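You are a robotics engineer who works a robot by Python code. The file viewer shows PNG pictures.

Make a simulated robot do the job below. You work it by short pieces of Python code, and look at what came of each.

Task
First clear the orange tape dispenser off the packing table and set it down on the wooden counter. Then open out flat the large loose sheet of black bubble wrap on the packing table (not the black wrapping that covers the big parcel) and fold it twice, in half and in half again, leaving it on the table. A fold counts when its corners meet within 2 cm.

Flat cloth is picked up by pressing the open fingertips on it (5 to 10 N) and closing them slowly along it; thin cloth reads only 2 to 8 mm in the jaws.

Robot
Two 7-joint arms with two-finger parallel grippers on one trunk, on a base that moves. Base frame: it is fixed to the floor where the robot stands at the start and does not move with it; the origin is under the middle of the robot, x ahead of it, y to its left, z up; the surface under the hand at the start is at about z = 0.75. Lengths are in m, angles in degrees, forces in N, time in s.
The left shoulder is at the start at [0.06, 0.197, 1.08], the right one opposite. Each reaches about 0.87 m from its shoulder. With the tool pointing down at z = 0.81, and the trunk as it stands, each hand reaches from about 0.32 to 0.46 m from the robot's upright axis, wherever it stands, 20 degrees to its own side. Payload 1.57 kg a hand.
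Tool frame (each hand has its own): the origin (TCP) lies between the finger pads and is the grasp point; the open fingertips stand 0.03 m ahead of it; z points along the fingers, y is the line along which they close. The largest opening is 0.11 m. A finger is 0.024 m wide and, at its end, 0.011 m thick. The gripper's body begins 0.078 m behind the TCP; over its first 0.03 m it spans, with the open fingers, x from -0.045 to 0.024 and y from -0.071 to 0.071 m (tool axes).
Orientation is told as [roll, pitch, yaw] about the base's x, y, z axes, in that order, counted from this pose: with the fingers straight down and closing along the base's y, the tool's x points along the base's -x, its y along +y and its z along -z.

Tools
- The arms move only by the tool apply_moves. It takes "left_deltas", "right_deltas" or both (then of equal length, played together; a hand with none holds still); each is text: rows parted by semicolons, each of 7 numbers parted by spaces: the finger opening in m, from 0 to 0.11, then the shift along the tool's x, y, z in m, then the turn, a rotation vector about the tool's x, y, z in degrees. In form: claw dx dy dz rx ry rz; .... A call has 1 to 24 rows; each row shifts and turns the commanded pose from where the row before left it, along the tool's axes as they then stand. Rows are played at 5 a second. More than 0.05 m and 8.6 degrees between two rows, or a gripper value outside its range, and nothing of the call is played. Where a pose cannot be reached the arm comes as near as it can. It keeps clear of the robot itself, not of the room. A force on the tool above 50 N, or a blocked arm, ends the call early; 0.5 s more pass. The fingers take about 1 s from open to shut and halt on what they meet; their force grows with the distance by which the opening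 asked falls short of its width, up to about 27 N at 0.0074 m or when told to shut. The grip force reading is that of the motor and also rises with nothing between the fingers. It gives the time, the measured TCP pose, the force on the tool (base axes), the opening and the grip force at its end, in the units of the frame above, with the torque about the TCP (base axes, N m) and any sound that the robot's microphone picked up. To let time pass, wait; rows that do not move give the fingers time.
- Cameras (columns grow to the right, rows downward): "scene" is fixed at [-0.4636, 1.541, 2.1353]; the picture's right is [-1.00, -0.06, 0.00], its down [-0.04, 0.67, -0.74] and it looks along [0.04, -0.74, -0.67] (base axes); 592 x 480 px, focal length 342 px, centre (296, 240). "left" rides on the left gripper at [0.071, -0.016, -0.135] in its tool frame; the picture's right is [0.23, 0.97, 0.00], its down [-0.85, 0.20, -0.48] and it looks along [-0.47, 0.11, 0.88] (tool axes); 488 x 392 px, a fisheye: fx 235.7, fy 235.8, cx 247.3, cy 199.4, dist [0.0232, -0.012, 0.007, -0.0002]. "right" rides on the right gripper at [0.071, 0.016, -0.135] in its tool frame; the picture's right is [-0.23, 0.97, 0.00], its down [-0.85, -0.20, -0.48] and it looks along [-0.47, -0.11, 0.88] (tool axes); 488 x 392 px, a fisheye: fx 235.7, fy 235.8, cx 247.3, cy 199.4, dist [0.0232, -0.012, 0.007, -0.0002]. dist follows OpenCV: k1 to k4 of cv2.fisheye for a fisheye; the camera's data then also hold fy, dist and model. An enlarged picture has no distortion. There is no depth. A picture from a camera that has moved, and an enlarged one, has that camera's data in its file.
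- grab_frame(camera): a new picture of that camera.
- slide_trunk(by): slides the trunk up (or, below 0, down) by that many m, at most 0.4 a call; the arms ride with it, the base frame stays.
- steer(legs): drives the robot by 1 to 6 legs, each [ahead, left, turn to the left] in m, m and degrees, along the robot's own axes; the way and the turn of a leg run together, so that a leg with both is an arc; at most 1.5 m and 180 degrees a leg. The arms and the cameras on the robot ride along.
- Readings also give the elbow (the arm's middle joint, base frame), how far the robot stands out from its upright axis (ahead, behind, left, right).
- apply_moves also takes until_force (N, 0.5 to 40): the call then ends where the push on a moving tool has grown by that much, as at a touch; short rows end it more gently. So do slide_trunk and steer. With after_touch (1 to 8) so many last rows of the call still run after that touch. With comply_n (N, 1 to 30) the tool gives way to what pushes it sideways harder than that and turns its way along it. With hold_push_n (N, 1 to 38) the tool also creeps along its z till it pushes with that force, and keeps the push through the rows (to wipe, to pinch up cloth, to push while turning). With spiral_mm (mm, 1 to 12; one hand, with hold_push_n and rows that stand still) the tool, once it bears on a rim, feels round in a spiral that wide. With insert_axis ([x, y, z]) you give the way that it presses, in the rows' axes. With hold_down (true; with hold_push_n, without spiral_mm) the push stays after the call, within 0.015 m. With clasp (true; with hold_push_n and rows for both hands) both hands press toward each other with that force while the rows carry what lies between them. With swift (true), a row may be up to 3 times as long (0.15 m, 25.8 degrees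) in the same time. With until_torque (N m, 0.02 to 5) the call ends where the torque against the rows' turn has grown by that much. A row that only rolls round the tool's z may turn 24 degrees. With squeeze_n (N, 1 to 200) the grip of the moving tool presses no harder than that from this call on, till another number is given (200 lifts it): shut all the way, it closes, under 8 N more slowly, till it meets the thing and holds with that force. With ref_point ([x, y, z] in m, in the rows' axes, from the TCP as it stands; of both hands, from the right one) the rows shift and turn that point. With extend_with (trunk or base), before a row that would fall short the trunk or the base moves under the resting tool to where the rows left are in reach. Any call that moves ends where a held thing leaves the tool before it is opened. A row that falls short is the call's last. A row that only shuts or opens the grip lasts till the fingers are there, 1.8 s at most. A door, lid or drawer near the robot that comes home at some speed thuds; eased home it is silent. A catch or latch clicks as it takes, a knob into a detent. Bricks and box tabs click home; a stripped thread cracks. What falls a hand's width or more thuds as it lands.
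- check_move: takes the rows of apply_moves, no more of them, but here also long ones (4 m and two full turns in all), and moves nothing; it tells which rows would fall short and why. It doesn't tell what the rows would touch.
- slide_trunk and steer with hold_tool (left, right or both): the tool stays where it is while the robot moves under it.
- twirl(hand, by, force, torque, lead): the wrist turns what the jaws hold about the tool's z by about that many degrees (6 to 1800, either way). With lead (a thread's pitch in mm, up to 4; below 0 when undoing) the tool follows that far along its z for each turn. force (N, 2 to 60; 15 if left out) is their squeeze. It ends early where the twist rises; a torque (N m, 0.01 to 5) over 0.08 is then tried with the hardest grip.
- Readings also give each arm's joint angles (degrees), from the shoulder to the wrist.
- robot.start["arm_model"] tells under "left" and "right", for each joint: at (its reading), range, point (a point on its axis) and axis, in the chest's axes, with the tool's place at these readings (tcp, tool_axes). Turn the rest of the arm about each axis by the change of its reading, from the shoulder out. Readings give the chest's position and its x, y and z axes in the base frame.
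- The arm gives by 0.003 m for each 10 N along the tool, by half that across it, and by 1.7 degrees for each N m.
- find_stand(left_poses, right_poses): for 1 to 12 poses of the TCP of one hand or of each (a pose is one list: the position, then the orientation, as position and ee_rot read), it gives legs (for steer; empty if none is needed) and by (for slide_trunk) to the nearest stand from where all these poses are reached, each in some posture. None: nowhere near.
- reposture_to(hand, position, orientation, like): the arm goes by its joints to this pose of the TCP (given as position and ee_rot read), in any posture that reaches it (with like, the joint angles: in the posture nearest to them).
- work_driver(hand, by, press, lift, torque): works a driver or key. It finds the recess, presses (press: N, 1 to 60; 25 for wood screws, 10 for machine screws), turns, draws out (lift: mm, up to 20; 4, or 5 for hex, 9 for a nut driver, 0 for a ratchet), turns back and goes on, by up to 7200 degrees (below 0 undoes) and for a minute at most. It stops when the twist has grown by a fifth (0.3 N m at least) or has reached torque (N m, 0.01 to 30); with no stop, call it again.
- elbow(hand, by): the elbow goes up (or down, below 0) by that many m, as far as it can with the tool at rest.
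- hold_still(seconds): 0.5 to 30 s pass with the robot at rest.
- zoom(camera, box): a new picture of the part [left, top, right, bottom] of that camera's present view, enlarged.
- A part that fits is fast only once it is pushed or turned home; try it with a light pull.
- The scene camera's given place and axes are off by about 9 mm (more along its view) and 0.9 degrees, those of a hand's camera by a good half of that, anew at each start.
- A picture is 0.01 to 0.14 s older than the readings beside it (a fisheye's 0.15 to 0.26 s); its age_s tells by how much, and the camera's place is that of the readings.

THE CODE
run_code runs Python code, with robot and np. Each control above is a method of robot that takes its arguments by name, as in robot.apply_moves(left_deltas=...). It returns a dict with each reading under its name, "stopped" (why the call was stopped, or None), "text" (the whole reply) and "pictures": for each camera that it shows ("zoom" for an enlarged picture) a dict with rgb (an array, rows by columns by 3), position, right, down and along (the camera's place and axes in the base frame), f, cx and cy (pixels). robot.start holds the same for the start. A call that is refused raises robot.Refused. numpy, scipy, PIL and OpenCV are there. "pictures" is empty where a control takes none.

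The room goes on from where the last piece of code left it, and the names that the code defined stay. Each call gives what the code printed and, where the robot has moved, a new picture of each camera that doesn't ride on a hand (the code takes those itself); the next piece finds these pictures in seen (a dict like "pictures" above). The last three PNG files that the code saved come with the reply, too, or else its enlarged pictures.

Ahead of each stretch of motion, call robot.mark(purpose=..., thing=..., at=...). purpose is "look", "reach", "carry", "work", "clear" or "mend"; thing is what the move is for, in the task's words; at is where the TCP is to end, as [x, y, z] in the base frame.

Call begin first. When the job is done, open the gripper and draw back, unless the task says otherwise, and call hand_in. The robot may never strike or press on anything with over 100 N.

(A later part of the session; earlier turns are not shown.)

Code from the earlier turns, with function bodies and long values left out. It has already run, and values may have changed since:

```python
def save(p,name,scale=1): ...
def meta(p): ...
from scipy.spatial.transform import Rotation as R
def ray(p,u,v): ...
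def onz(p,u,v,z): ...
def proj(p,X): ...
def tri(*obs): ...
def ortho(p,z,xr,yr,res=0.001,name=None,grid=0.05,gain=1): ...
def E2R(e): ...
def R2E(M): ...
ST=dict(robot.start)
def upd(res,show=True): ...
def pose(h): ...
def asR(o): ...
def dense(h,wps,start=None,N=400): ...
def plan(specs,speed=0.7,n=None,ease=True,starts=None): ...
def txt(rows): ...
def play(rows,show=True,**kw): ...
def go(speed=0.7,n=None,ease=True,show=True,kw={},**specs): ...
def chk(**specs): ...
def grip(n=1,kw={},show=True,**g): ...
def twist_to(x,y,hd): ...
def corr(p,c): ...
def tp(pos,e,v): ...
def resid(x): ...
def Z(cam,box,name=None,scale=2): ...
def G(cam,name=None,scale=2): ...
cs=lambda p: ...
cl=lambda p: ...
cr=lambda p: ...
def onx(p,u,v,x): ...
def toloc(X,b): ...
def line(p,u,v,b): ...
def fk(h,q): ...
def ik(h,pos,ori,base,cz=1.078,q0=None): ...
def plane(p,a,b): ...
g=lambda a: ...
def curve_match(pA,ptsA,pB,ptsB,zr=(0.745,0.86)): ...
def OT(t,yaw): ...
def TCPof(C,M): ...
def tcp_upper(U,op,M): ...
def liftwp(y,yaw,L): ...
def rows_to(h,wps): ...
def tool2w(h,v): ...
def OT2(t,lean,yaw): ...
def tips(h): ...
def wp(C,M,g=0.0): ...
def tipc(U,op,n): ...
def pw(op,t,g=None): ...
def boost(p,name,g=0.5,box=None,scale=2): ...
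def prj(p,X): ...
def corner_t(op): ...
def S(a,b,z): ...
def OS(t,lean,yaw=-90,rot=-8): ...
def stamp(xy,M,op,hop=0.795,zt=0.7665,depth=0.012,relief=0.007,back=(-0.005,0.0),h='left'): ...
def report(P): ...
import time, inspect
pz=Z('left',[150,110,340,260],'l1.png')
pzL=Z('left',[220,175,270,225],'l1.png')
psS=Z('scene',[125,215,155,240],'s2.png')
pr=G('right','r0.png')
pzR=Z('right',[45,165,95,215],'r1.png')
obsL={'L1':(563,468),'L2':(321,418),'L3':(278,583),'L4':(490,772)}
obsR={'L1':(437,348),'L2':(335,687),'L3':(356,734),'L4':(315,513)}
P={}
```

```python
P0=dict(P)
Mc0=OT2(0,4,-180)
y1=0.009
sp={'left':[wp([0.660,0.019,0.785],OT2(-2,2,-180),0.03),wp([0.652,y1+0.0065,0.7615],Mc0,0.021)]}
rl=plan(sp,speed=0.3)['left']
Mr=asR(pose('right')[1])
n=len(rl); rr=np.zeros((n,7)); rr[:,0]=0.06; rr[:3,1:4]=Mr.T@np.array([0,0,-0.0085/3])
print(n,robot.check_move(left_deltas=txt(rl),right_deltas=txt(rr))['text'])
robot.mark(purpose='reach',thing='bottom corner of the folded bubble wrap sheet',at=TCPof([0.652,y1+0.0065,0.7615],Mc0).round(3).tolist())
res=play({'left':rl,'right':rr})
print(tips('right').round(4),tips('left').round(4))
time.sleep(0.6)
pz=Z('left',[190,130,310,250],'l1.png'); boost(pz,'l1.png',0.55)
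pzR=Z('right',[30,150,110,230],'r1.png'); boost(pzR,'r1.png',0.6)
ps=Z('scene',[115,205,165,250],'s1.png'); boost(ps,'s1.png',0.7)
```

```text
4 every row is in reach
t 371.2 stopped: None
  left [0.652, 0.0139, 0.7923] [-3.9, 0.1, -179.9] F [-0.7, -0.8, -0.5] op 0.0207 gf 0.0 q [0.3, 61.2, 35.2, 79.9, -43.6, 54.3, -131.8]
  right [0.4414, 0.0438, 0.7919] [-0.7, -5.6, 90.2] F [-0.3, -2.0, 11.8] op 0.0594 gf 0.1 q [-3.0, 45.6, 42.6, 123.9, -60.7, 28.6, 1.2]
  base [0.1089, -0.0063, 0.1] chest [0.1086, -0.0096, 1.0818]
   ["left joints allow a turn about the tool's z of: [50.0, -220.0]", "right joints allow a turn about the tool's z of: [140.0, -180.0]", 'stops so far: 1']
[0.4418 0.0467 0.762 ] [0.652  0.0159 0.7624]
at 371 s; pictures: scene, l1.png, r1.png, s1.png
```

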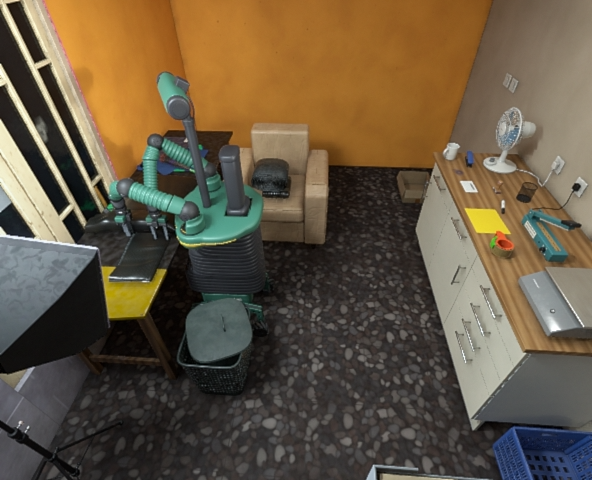

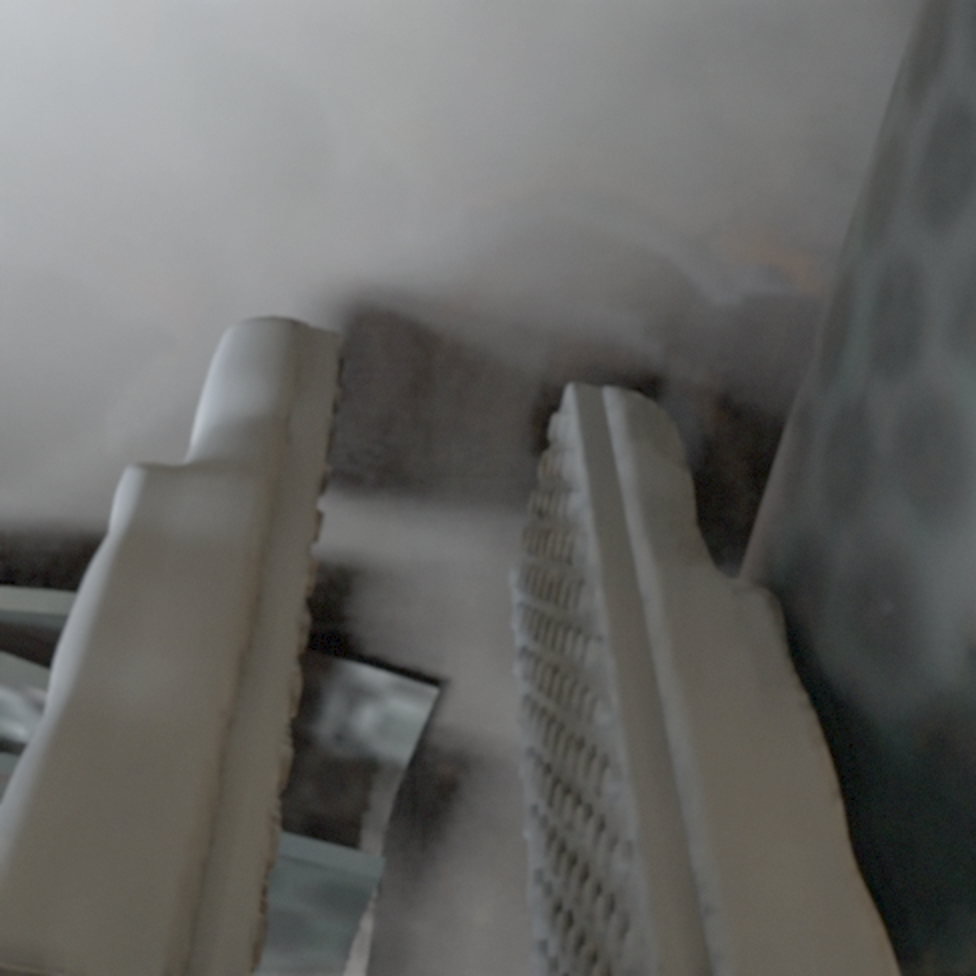

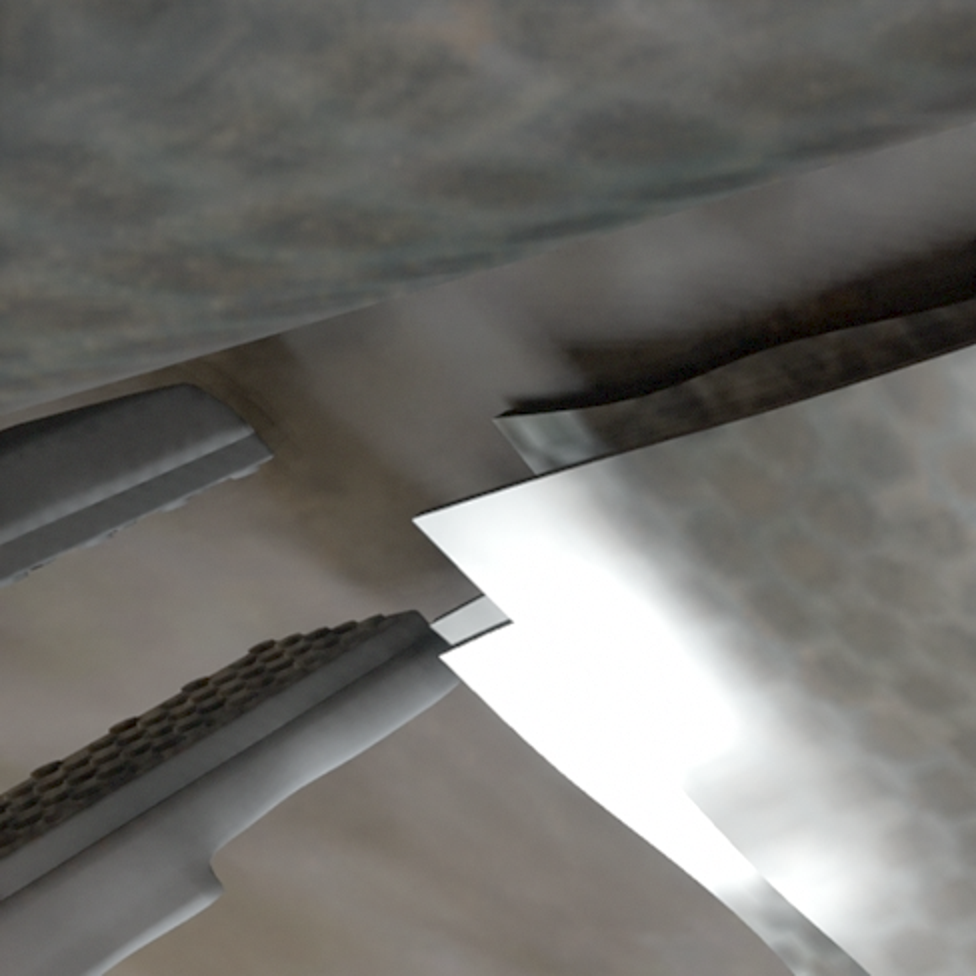

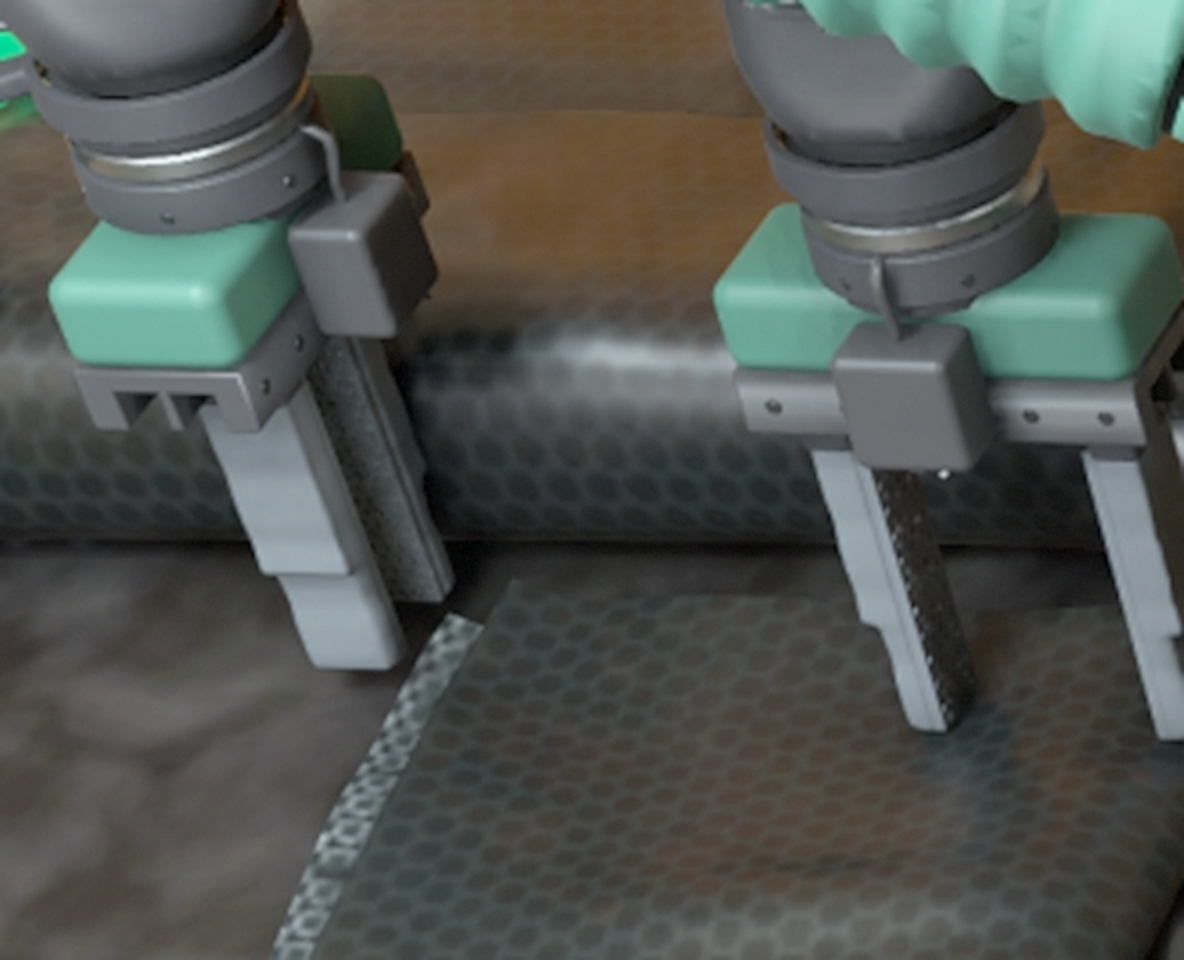

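```python
print('L1',tri((pz,439/2,686/2),(pzR,496/2,418/2)))
print('L4',tri((pz,382/2,880/2),(pzR,413/2,520/2)))
print('outer near corner',tri((pz,513/2,572/2),(pzR,272/2,458/2)),'model',np.round(tool2w('left',[-0.012,0.01035,0.03]),4))
X=tool2w('left',[-0.012,-0.01035,0.03]);print('inner near corner model',np.round(X,4),prj(pzR,X),'obs onz',onz(pzR,415/2,611/2,X[2]))
X=tool2w('left',[-0.012,0.01035,0.03]);print('outer',prj(pzR,X),prj(pz,X),onz(pzR,272/2,458/2,X[2]))
print('L1 right cam',onz(pzR,496/2,418/2,0.753),'L2',onz(pzR,429/2,626/2,0.769),'L3',onz(pzR,440/2,657/2,0.776))
```

```text
L1 (array([0.6213, 0.0102, 0.7508]), [0.002, 0.002])
L4 (array([0.6117, 0.0124, 0.775 ]), [0.002, 0.002])
outer near corner (array([0.642 , 0.0063, 0.7595]), [0.0018, 0.0018]) model [0.6401 0.0056 0.7616]
inner near corner model [0.64   0.0262 0.7631] (np.float64(379.0), np.float64(590.0)) obs onz [0.63830904 0.03017584 0.76305253]
outer (np.float64(249.0), np.float64(447.0)) (np.float64(497.0), np.float64(598.0)) [0.63867341 0.00750998 0.76164462]
L1 right cam [0.61847593 0.01156835 0.753     ] L2 [0.63013707 0.03004048 0.769     ] L3 [0.62274562 0.03123273 0.776     ]
at 371 s; pictures: none, as the robot has not moved
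```

```python
def wmove(h,d,g,n):
    M=asR(pose(h)[1]); r=np.zeros((n,7)); r[:,0]=g; r[:,1:4]=M.T@np.array(d,float)/n; return r
def views(bl=[190,130,310,250],br=[30,150,110,230],bs=[115,205,165,250]):
    global pz,pzR,ps
    time.sleep(0.6)
    pz=Z('left',bl,'l1.png'); boost(pz,'l1.png',0.55)
    pzR=Z('right',br,'r1.png'); boost(pzR,'r1.png',0.65)
    ps=Z('scene',bs,'s1.png'); boost(ps,'s1.png',0.7)
robot.mark(purpose='work',thing='bottom corner of the folded bubble wrap sheet',at=[0.611,0.014,0.791])
res=play({'left':wmove('left',[-0.021,0,-0.002],0.021,4)})
print(tips('right').round(4),tips('left').round(4))
views()
```

```text
t 372.3 stopped: None
  left [0.6315, 0.0156, 0.7907] [-3.9, 0.2, -179.9] F [0.8, 0.6, -0.4] op 0.0207 gf 0.1 q [0.6, 58.6, 34.7, 86.1, -44.1, 51.2, -128.7]
  right [0.4413, 0.0438, 0.792] [-0.6, -5.6, 90.2] F [-0.3, -1.1, 10.8] op 0.0594 gf 0.1 q [-2.9, 45.6, 42.7, 123.9, -60.7, 28.6, 1.1]
  base [0.1089, -0.0063, 0.1] chest [0.1085, -0.0096, 1.0818]
   ["left joints allow a turn about the tool's z of: [50.0, -200.0]", 'stops so far: 1']
[0.4416 0.0467 0.7621] [0.6316 0.0176 0.7608]
at 372 s; pictures: scene, l1.png, r1.png, s1.png
```

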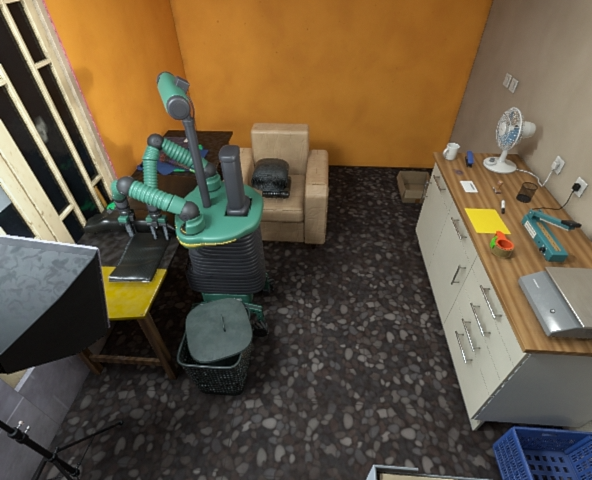

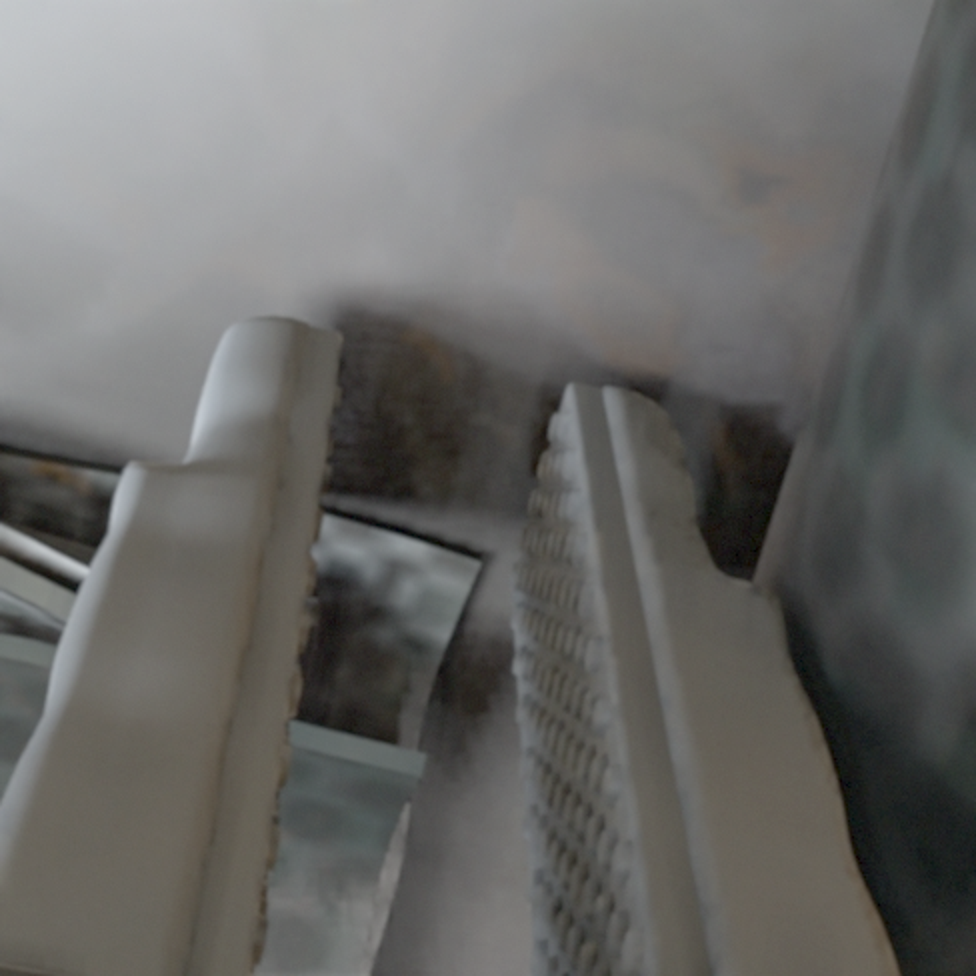

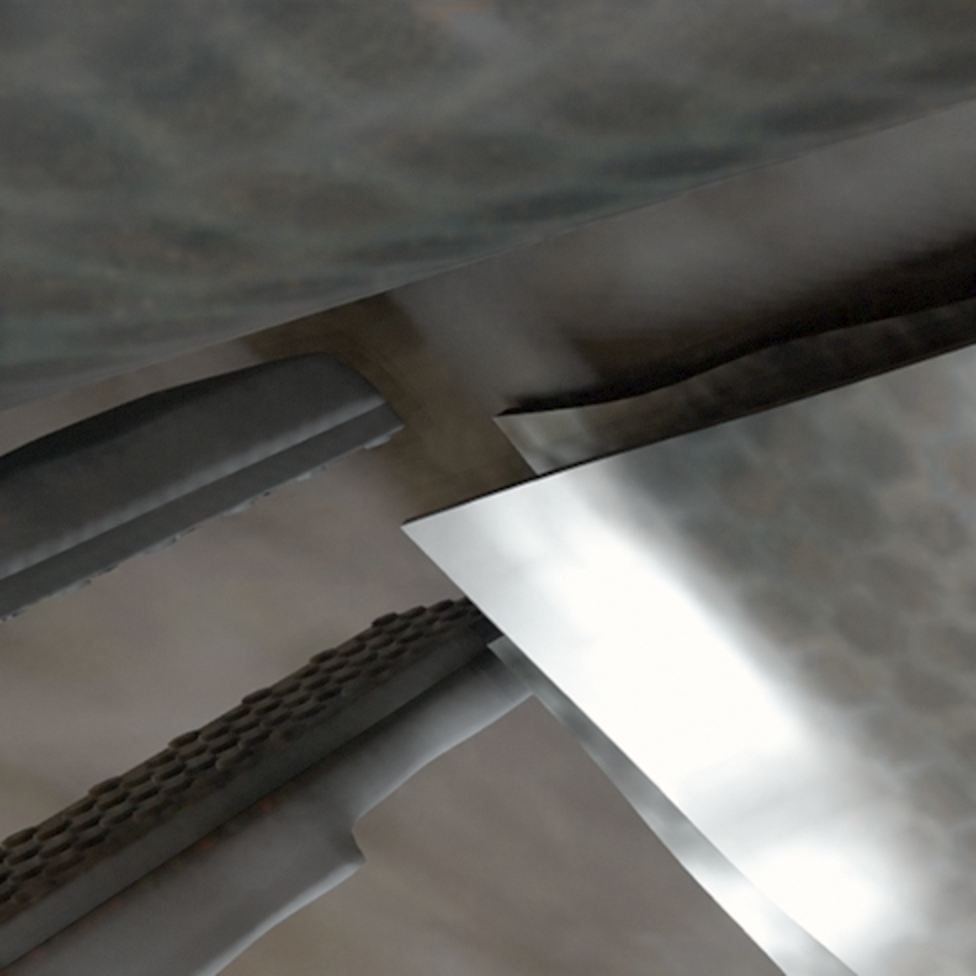

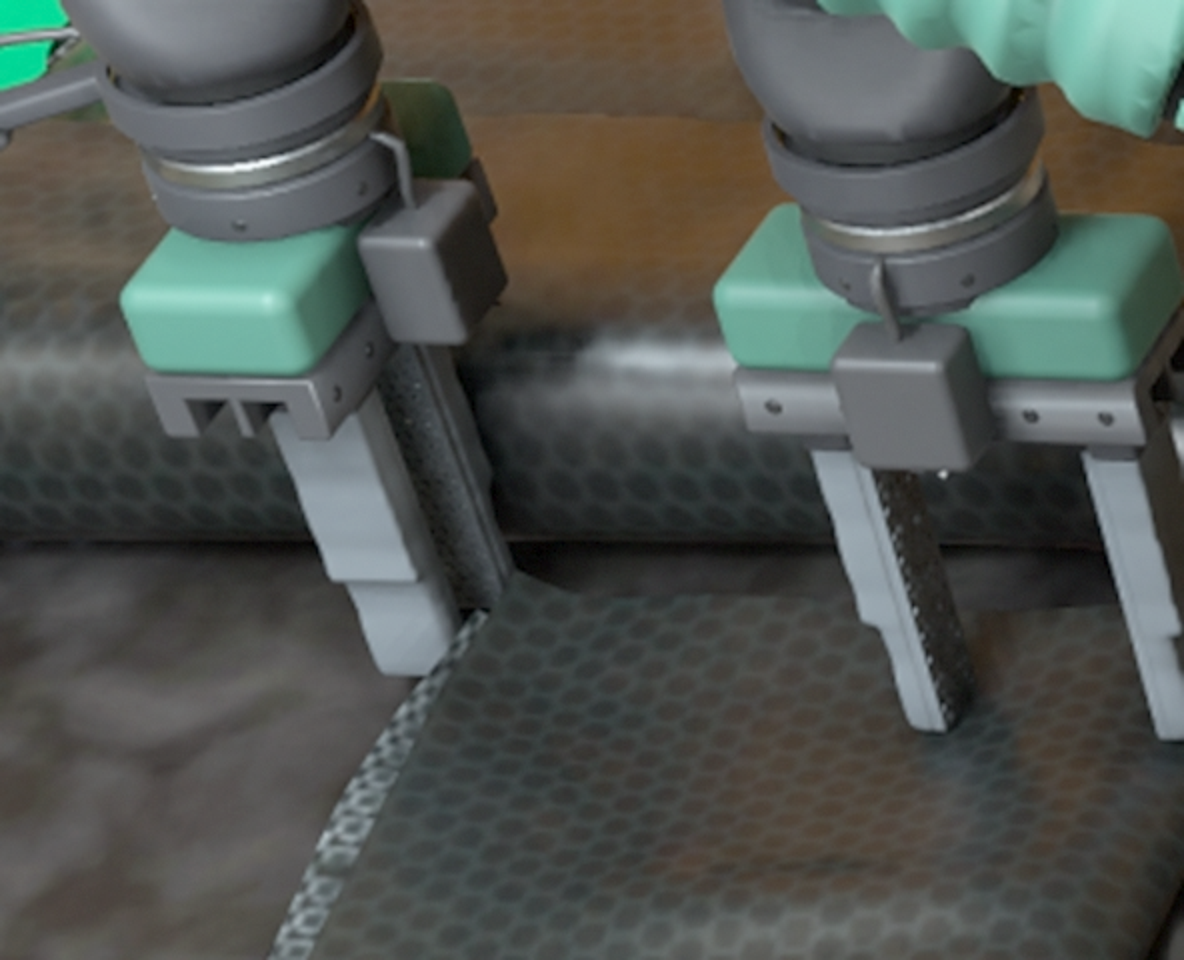

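```python
res=play({'left':wmove('left',[-0.019,-0.0003,-0.001],0.021,4)})
print(tips('right').round(4),tips('left').round(4))
views()
```

```text
t 373.4 stopped: None
  left [0.6129, 0.0136, 0.7881] [-3.9, 0.2, -179.9] F [0.3, -1.1, 0.1] op 0.0207 gf 0.1 q [0.7, 56.4, 34.5, 91.0, -44.6, 48.8, -126.2]
  right [0.4413, 0.0438, 0.792] [-0.6, -5.6, 90.2] F [-1.3, -1.4, 11.2] op 0.0594 gf 0.0 q [-2.9, 45.6, 42.7, 123.9, -60.7, 28.6, 1.1]
  base [0.1089, -0.0063, 0.1] chest [0.1085, -0.0096, 1.0818]
   ["left joints allow a turn about the tool's z of: [50.0, -190.0]", 'stops so far: 1']
[0.4416 0.0467 0.7621] [0.613  0.0156 0.7582]
at 374 s; pictures: scene, l1.png, r1.png, s1.png
```

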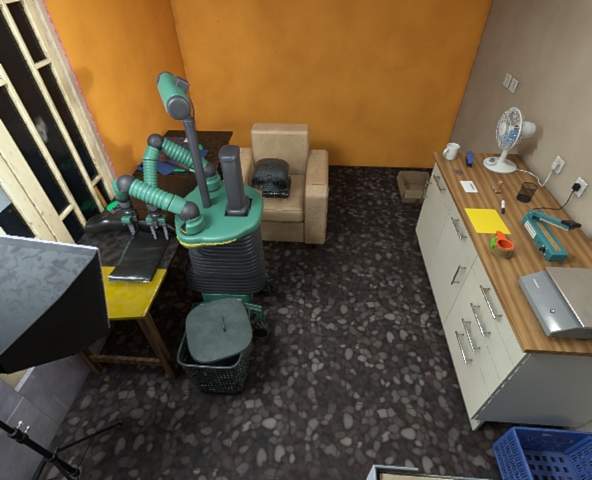

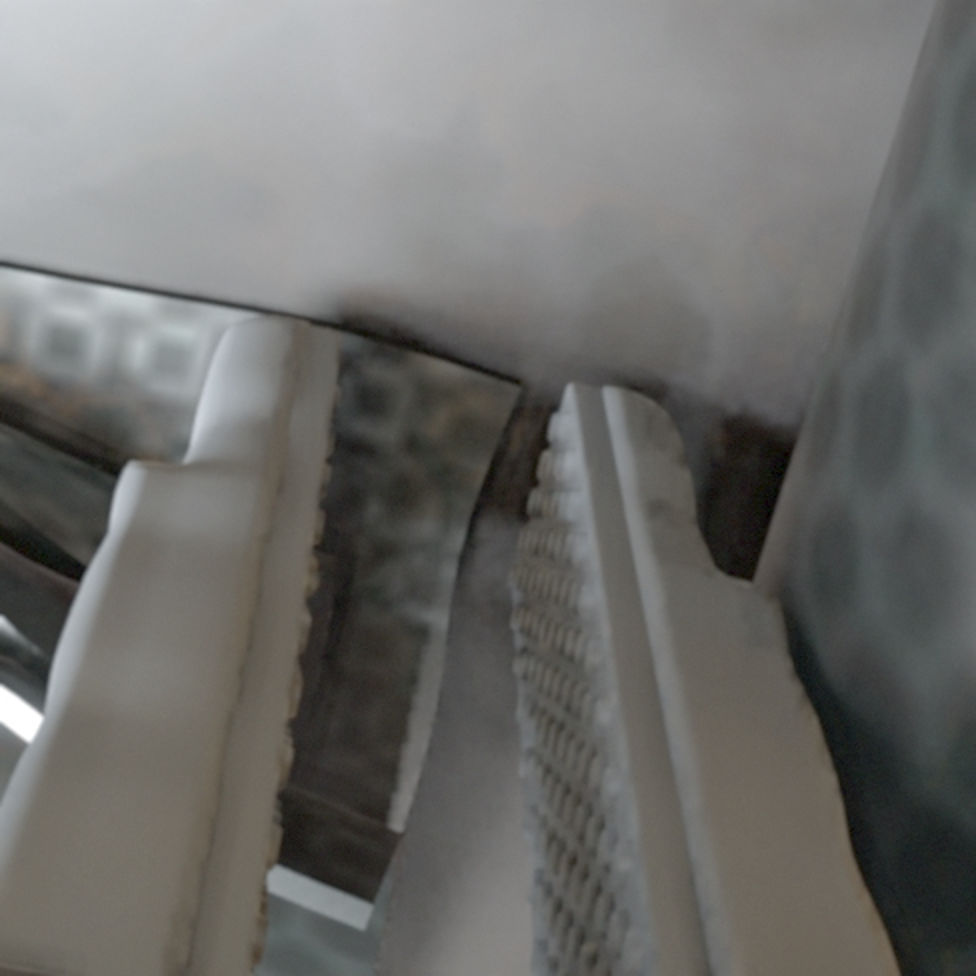

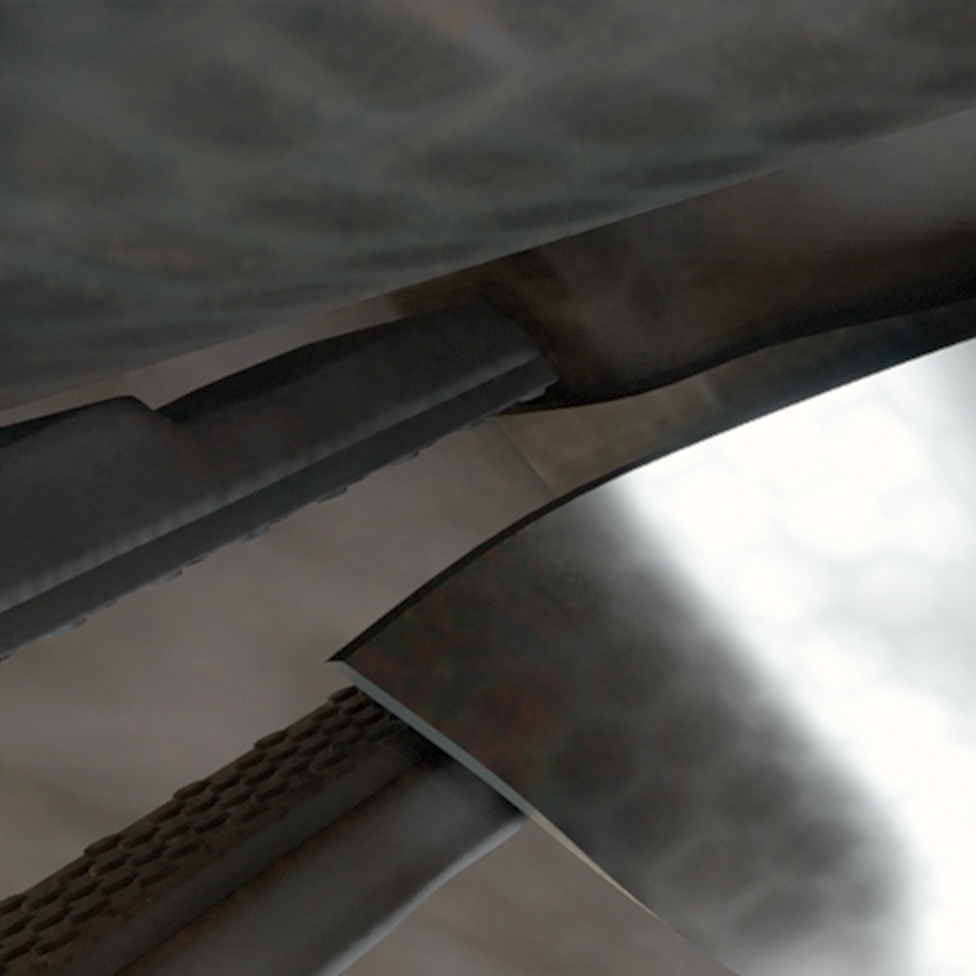

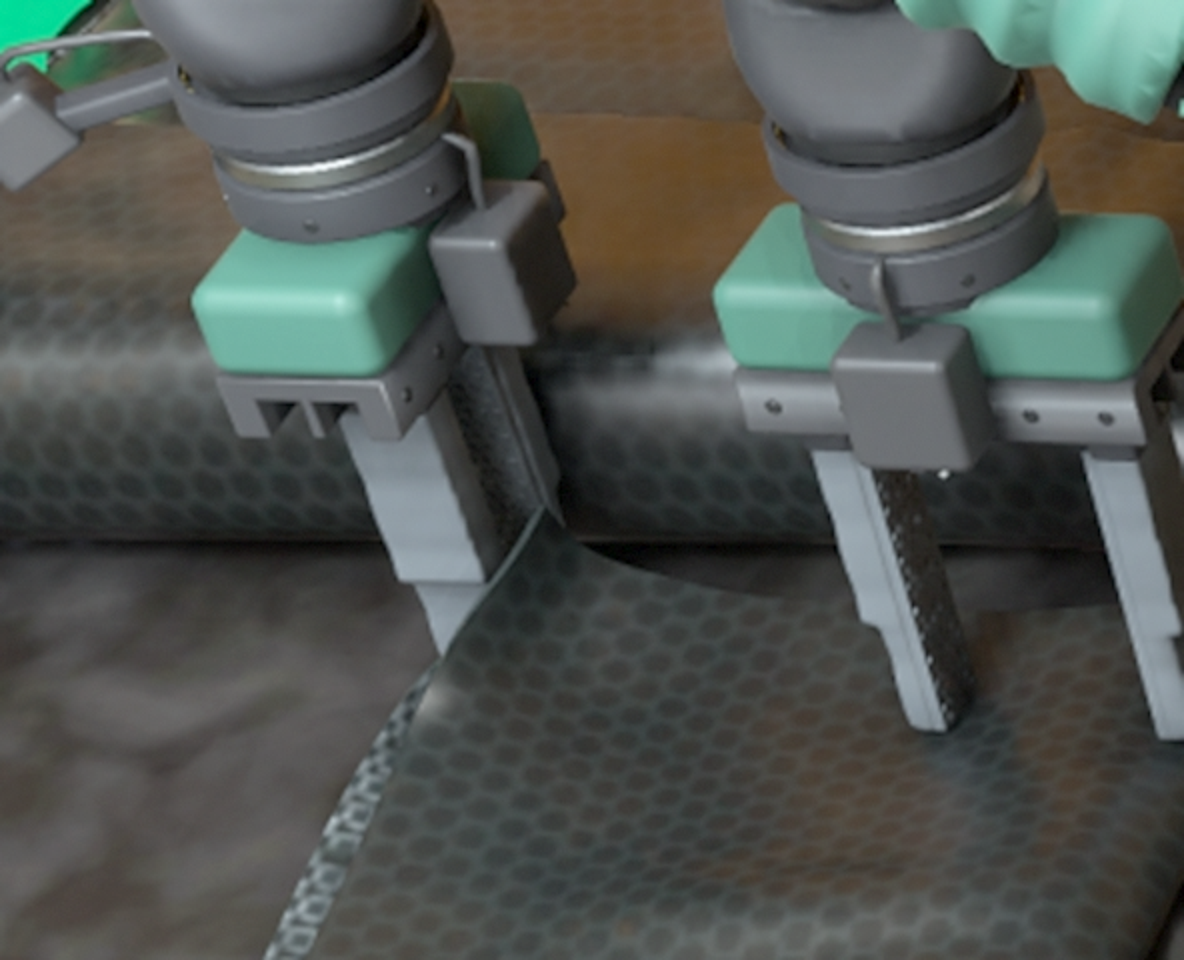

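```python
res=play({'left':wmove('left',[-0.001,0,-0.008],0.021,3)})
print(tips('left').round(4),ST['left_moment'])
views()
```

```text
t 374.4 stopped: None
  left [0.612, 0.0135, 0.7839] [-4.0, 0.3, -179.8] F [1.0, 0.7, 5.0] op 0.0212 gf 0.5 q [0.3, 57.2, 33.9, 90.9, -45.0, 48.2, -125.7]
  right [0.4413, 0.0438, 0.792] [-0.7, -5.6, 90.2] F [-0.4, -1.1, 10.6] op 0.0594 gf 0.0 q [-3.0, 45.6, 42.6, 123.8, -60.7, 28.6, 1.1]
  base [0.1089, -0.0063, 0.1] chest [0.1082, -0.0096, 1.0819]
   ["left joints allow a turn about the tool's z of: [60.0, -190.0]", 'stops so far: 1']
[0.6121 0.0156 0.754 ] [0.1, 0.0, -0.01]
at 374 s; pictures: scene, l1.png, r1.png, s1.png
```

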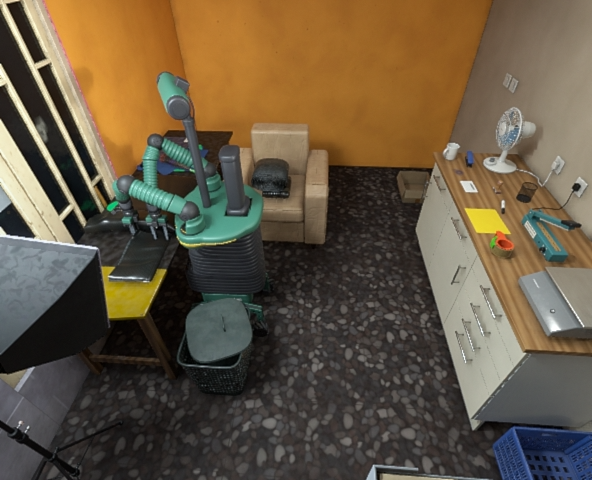

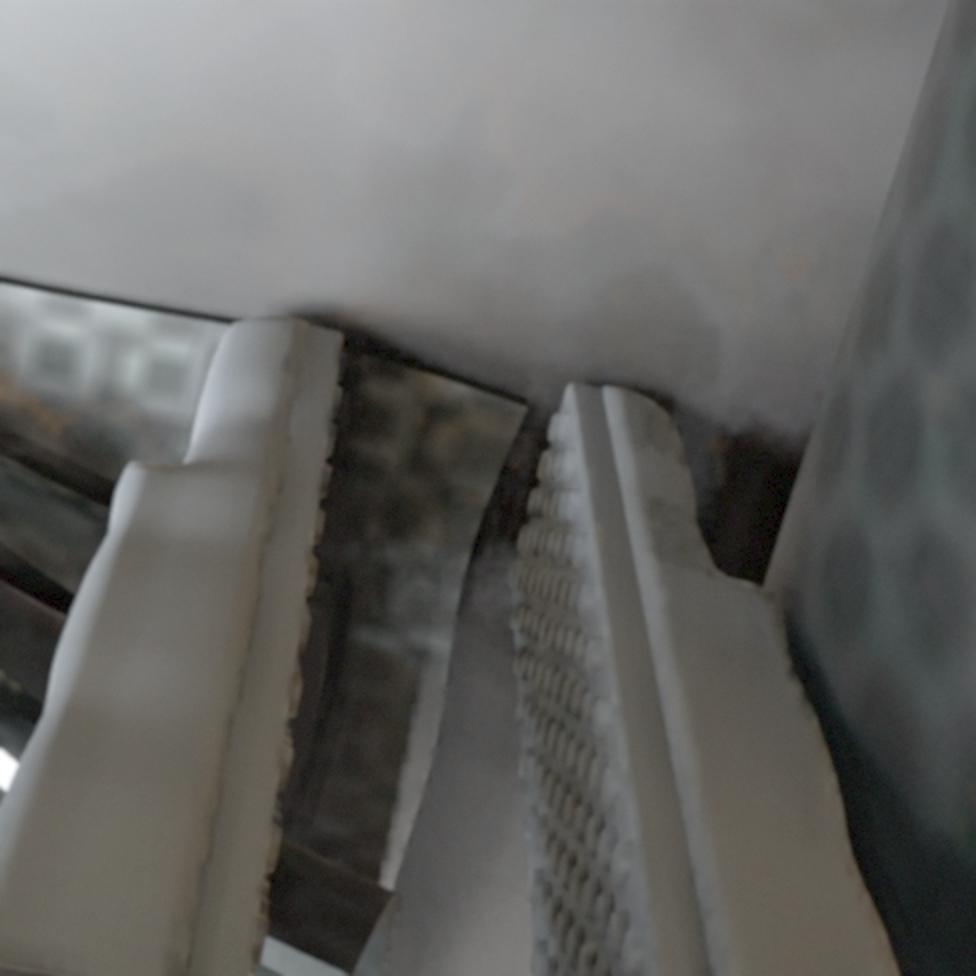

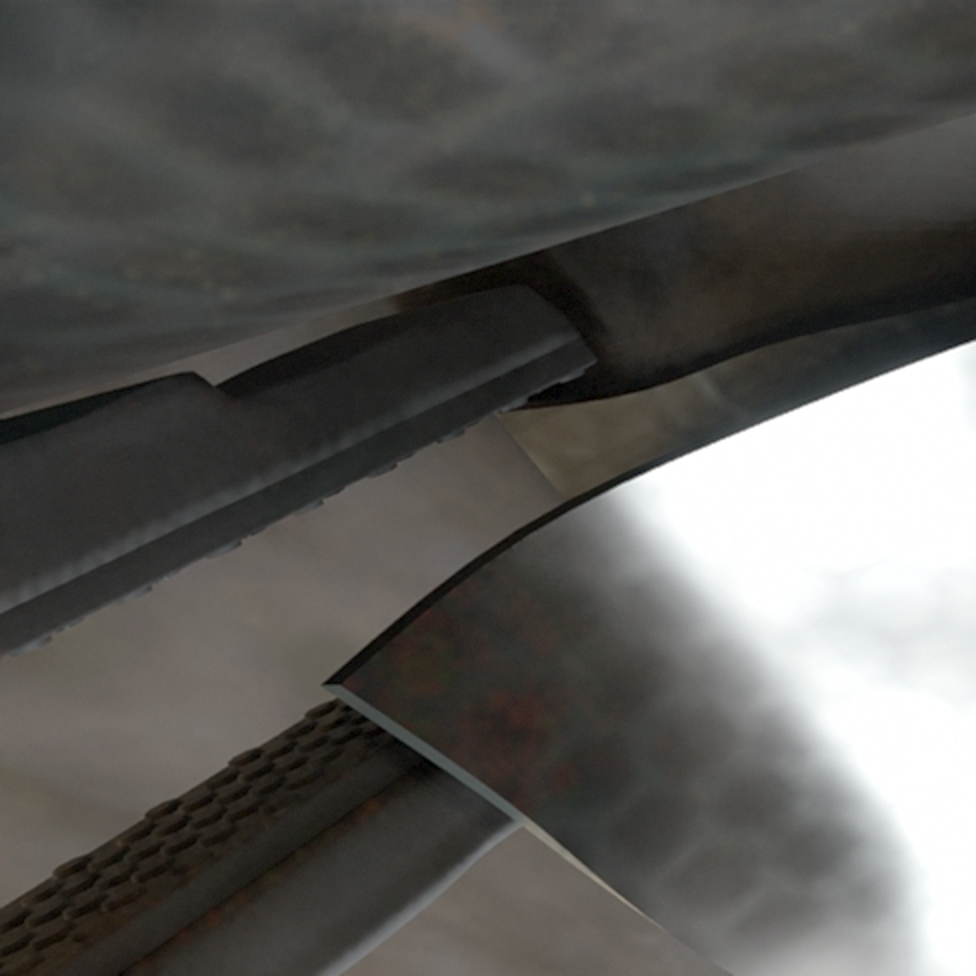

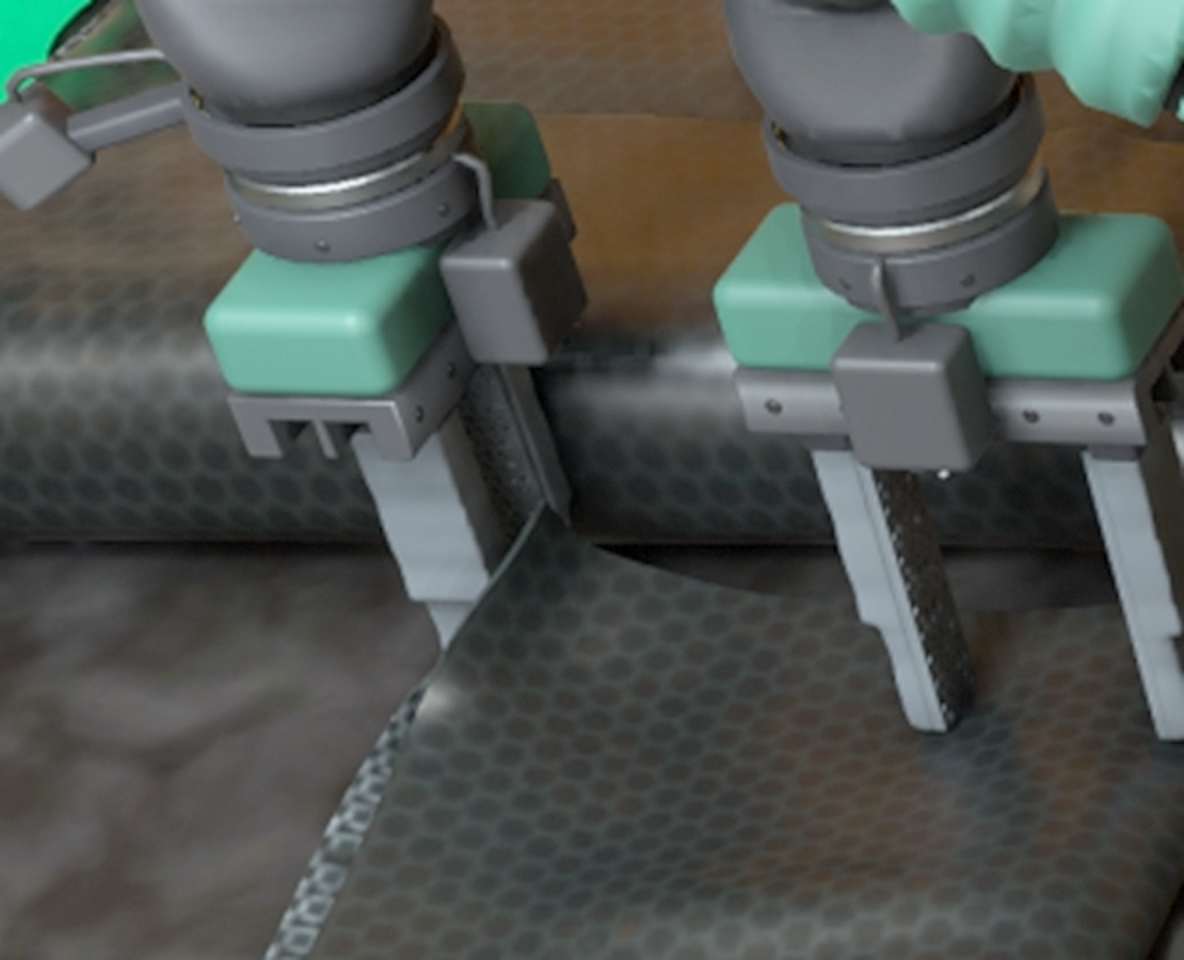

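```python
RS={'lean':4.0,'w':0.021}
def roll_rows(seq,a=0.008,h='left',yaw=-180):
    def tcp(lean,w,off):
        M=OT2(0,lean,yaw); aa=0 if lean>0 else a
        piv=np.array([0,aa,0])+off
        return piv-M@np.array([0,-(w/2+aa),0.03]),M
    off=np.zeros(3); p,M=tcp(RS['lean'],RS['w'],off); out=[]
    for s in seq:
        lean,w=s[:2]
        if len(s)>2: off=off+np.array(s[2])
        P_,Q=tcp(lean,w,off)
        out.append([w,*(M.T@(P_-p)),*R.from_matrix(M.T@Q).as_rotvec(degrees=True)]); p,M=P_,Q
    return np.array(out)
def roll(seq,**k):
    r=roll_rows(seq,**k); t=robot.check_move(left_deltas=txt(r))['text']
    if 'every row' not in t: print(t); return
    res=play({'left':r}); RS['lean'],RS['w']=seq[-1][:2]
    print(tips('left').round(4),ST['left_moment']); return res
print(roll_rows([(6.5,0.021),(9,0.021),(9,0.0175)]).round(4))
roll([(6.5,0.021),(9,0.021),(9,0.0175)])
views(bl=[205,145,295,235],br=[45,155,105,215])
```

```text
[[ 2.10e-02 -0.00e+00  1.30e-03  5.00e-04  2.50e+00  0.00e+00  0.00e+00]
 [ 2.10e-02 -0.00e+00  1.30e-03  5.00e-04  2.50e+00  0.00e+00  0.00e+00]
 [ 1.75e-02  0.00e+00 -1.70e-03  0.00e+00  0.00e+00  0.00e+00  0.00e+00]]
t 375.4 stopped: None
  left [0.6133, 0.0115, 0.7826] [-8.5, -0.1, -179.8] F [-0.3, -3.5, 7.4] op 0.0173 gf 0.7 q [-3.7, 58.2, 32.1, 87.7, -45.6, 52.5, -123.9]
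  right [0.4412, 0.0436, 0.792] [-0.7, -5.8, 90.3] F [-0.4, -2.3, 11.9] op 0.0594 gf 0.0 q [-2.9, 45.7, 42.6, 123.8, -60.7, 28.5, 1.1]
  base [0.1089, -0.0063, 0.1] chest [0.1077, -0.0107, 1.082]
   ["left joints allow a turn about the tool's z of: [60.0, -170.0]", 'stops so far: 1']
[0.6132 0.0159 0.7529] [-0.23, -0.03, 0.07]
at 375 s; pictures: scene, l1.png, r1.png, s1.png
```

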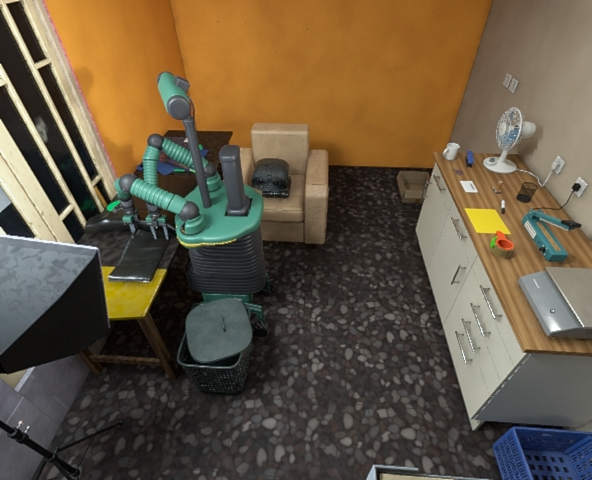

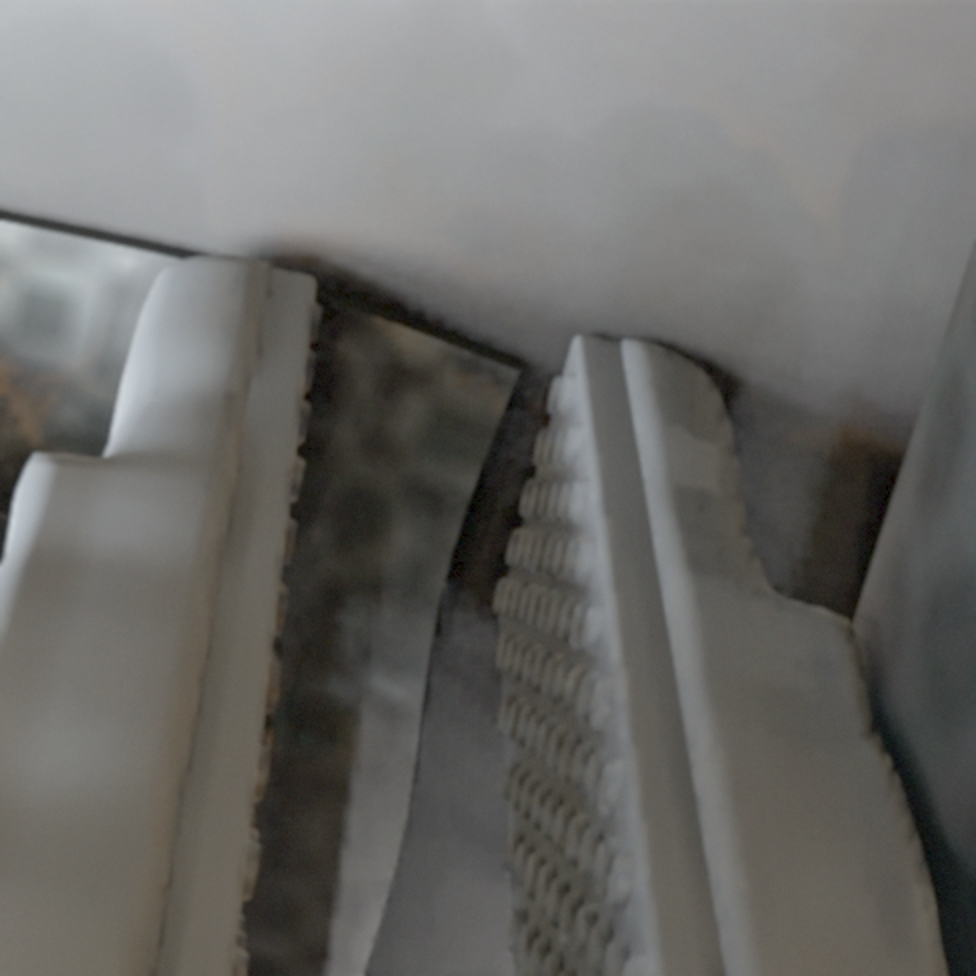

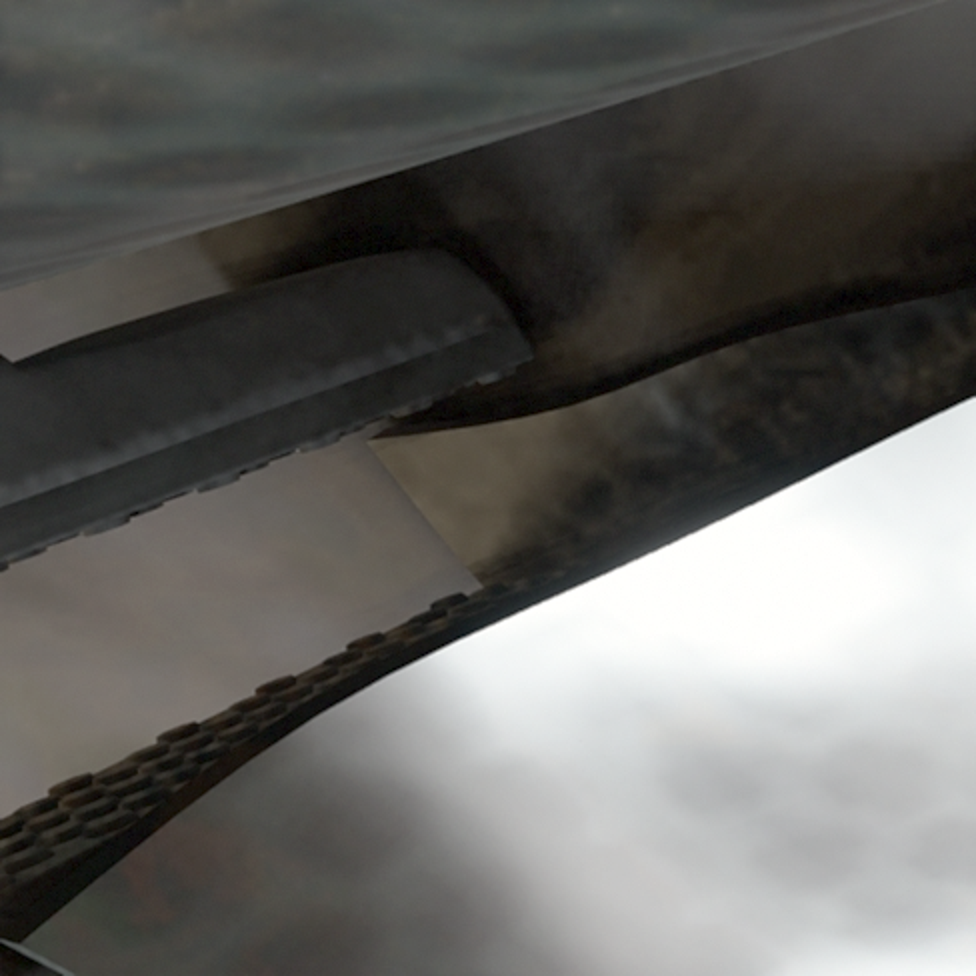

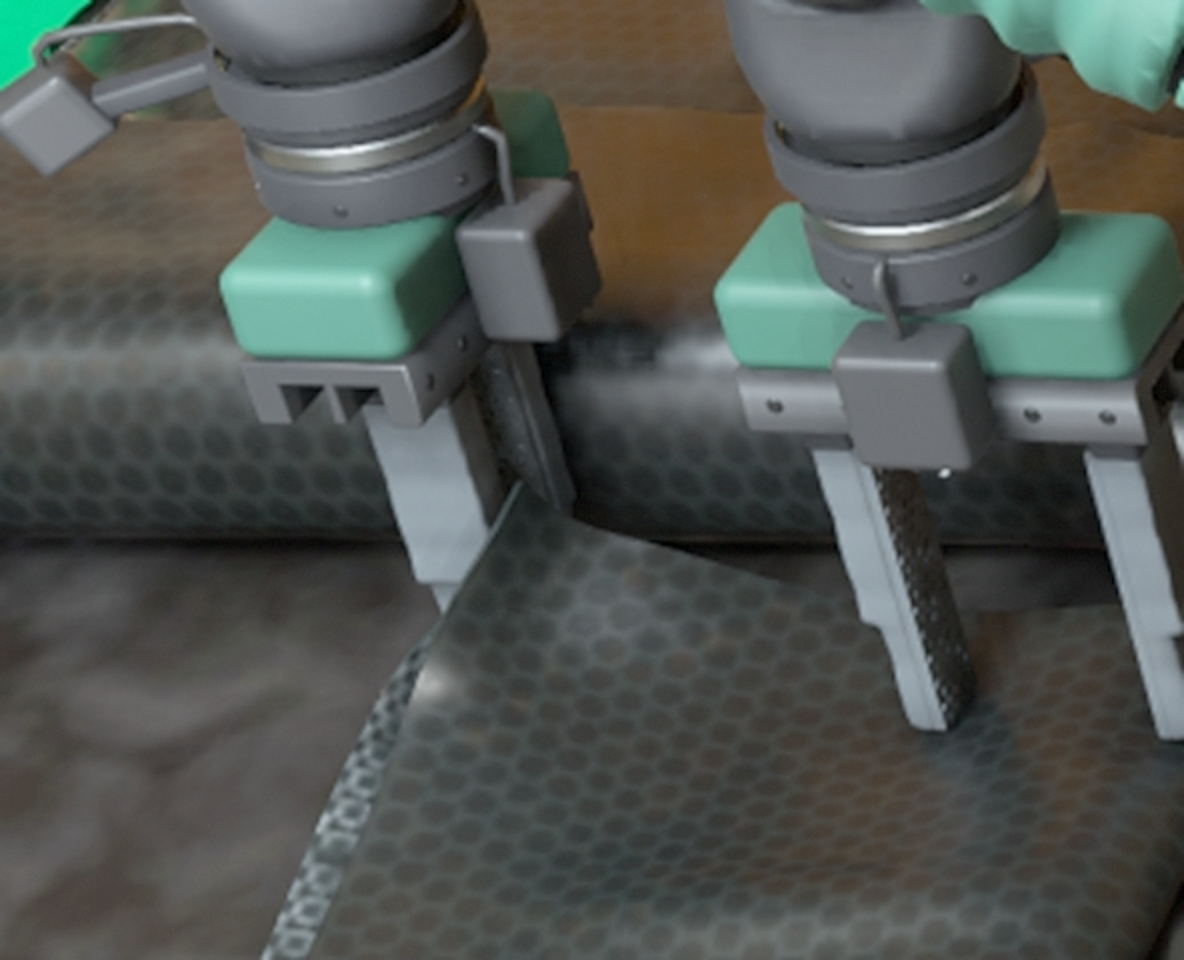

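```python
print('L1',tri((pz,517/2,370/2),(pzR,370/2,438/2)),onz(pz,517/2,370/2,0.753),onz(pzR,370/2,438/2,0.753))
print('inner far corner',onz(pz,317/2,277/2,0.7543),'outer far corner',onz(pz,578/2,336/2,0.7517),'outer near',onz(pzR,533/2,357/2,0.7517))
pl=G('left','l0.png'); boost(pl,'l0.png',0.6)
pr=Z('right',[0,130,160,290],'r0.png'); boost(pr,'r0.png',0.7)
```

```text
L1 (array([0.6199, 0.0095, 0.7513]), [0.0024, 0.0024]) [0.62106491 0.00714834 0.753     ] [0.61777758 0.01149812 0.753     ]
inner far corner [0.62435276 0.02224934 0.7543    ] outer far corner [0.62424055 0.00363666 0.7517    ] outer near [0.59925028 0.00835009 0.7517    ]
at 375 s; pictures: l0.png, r0.png
```

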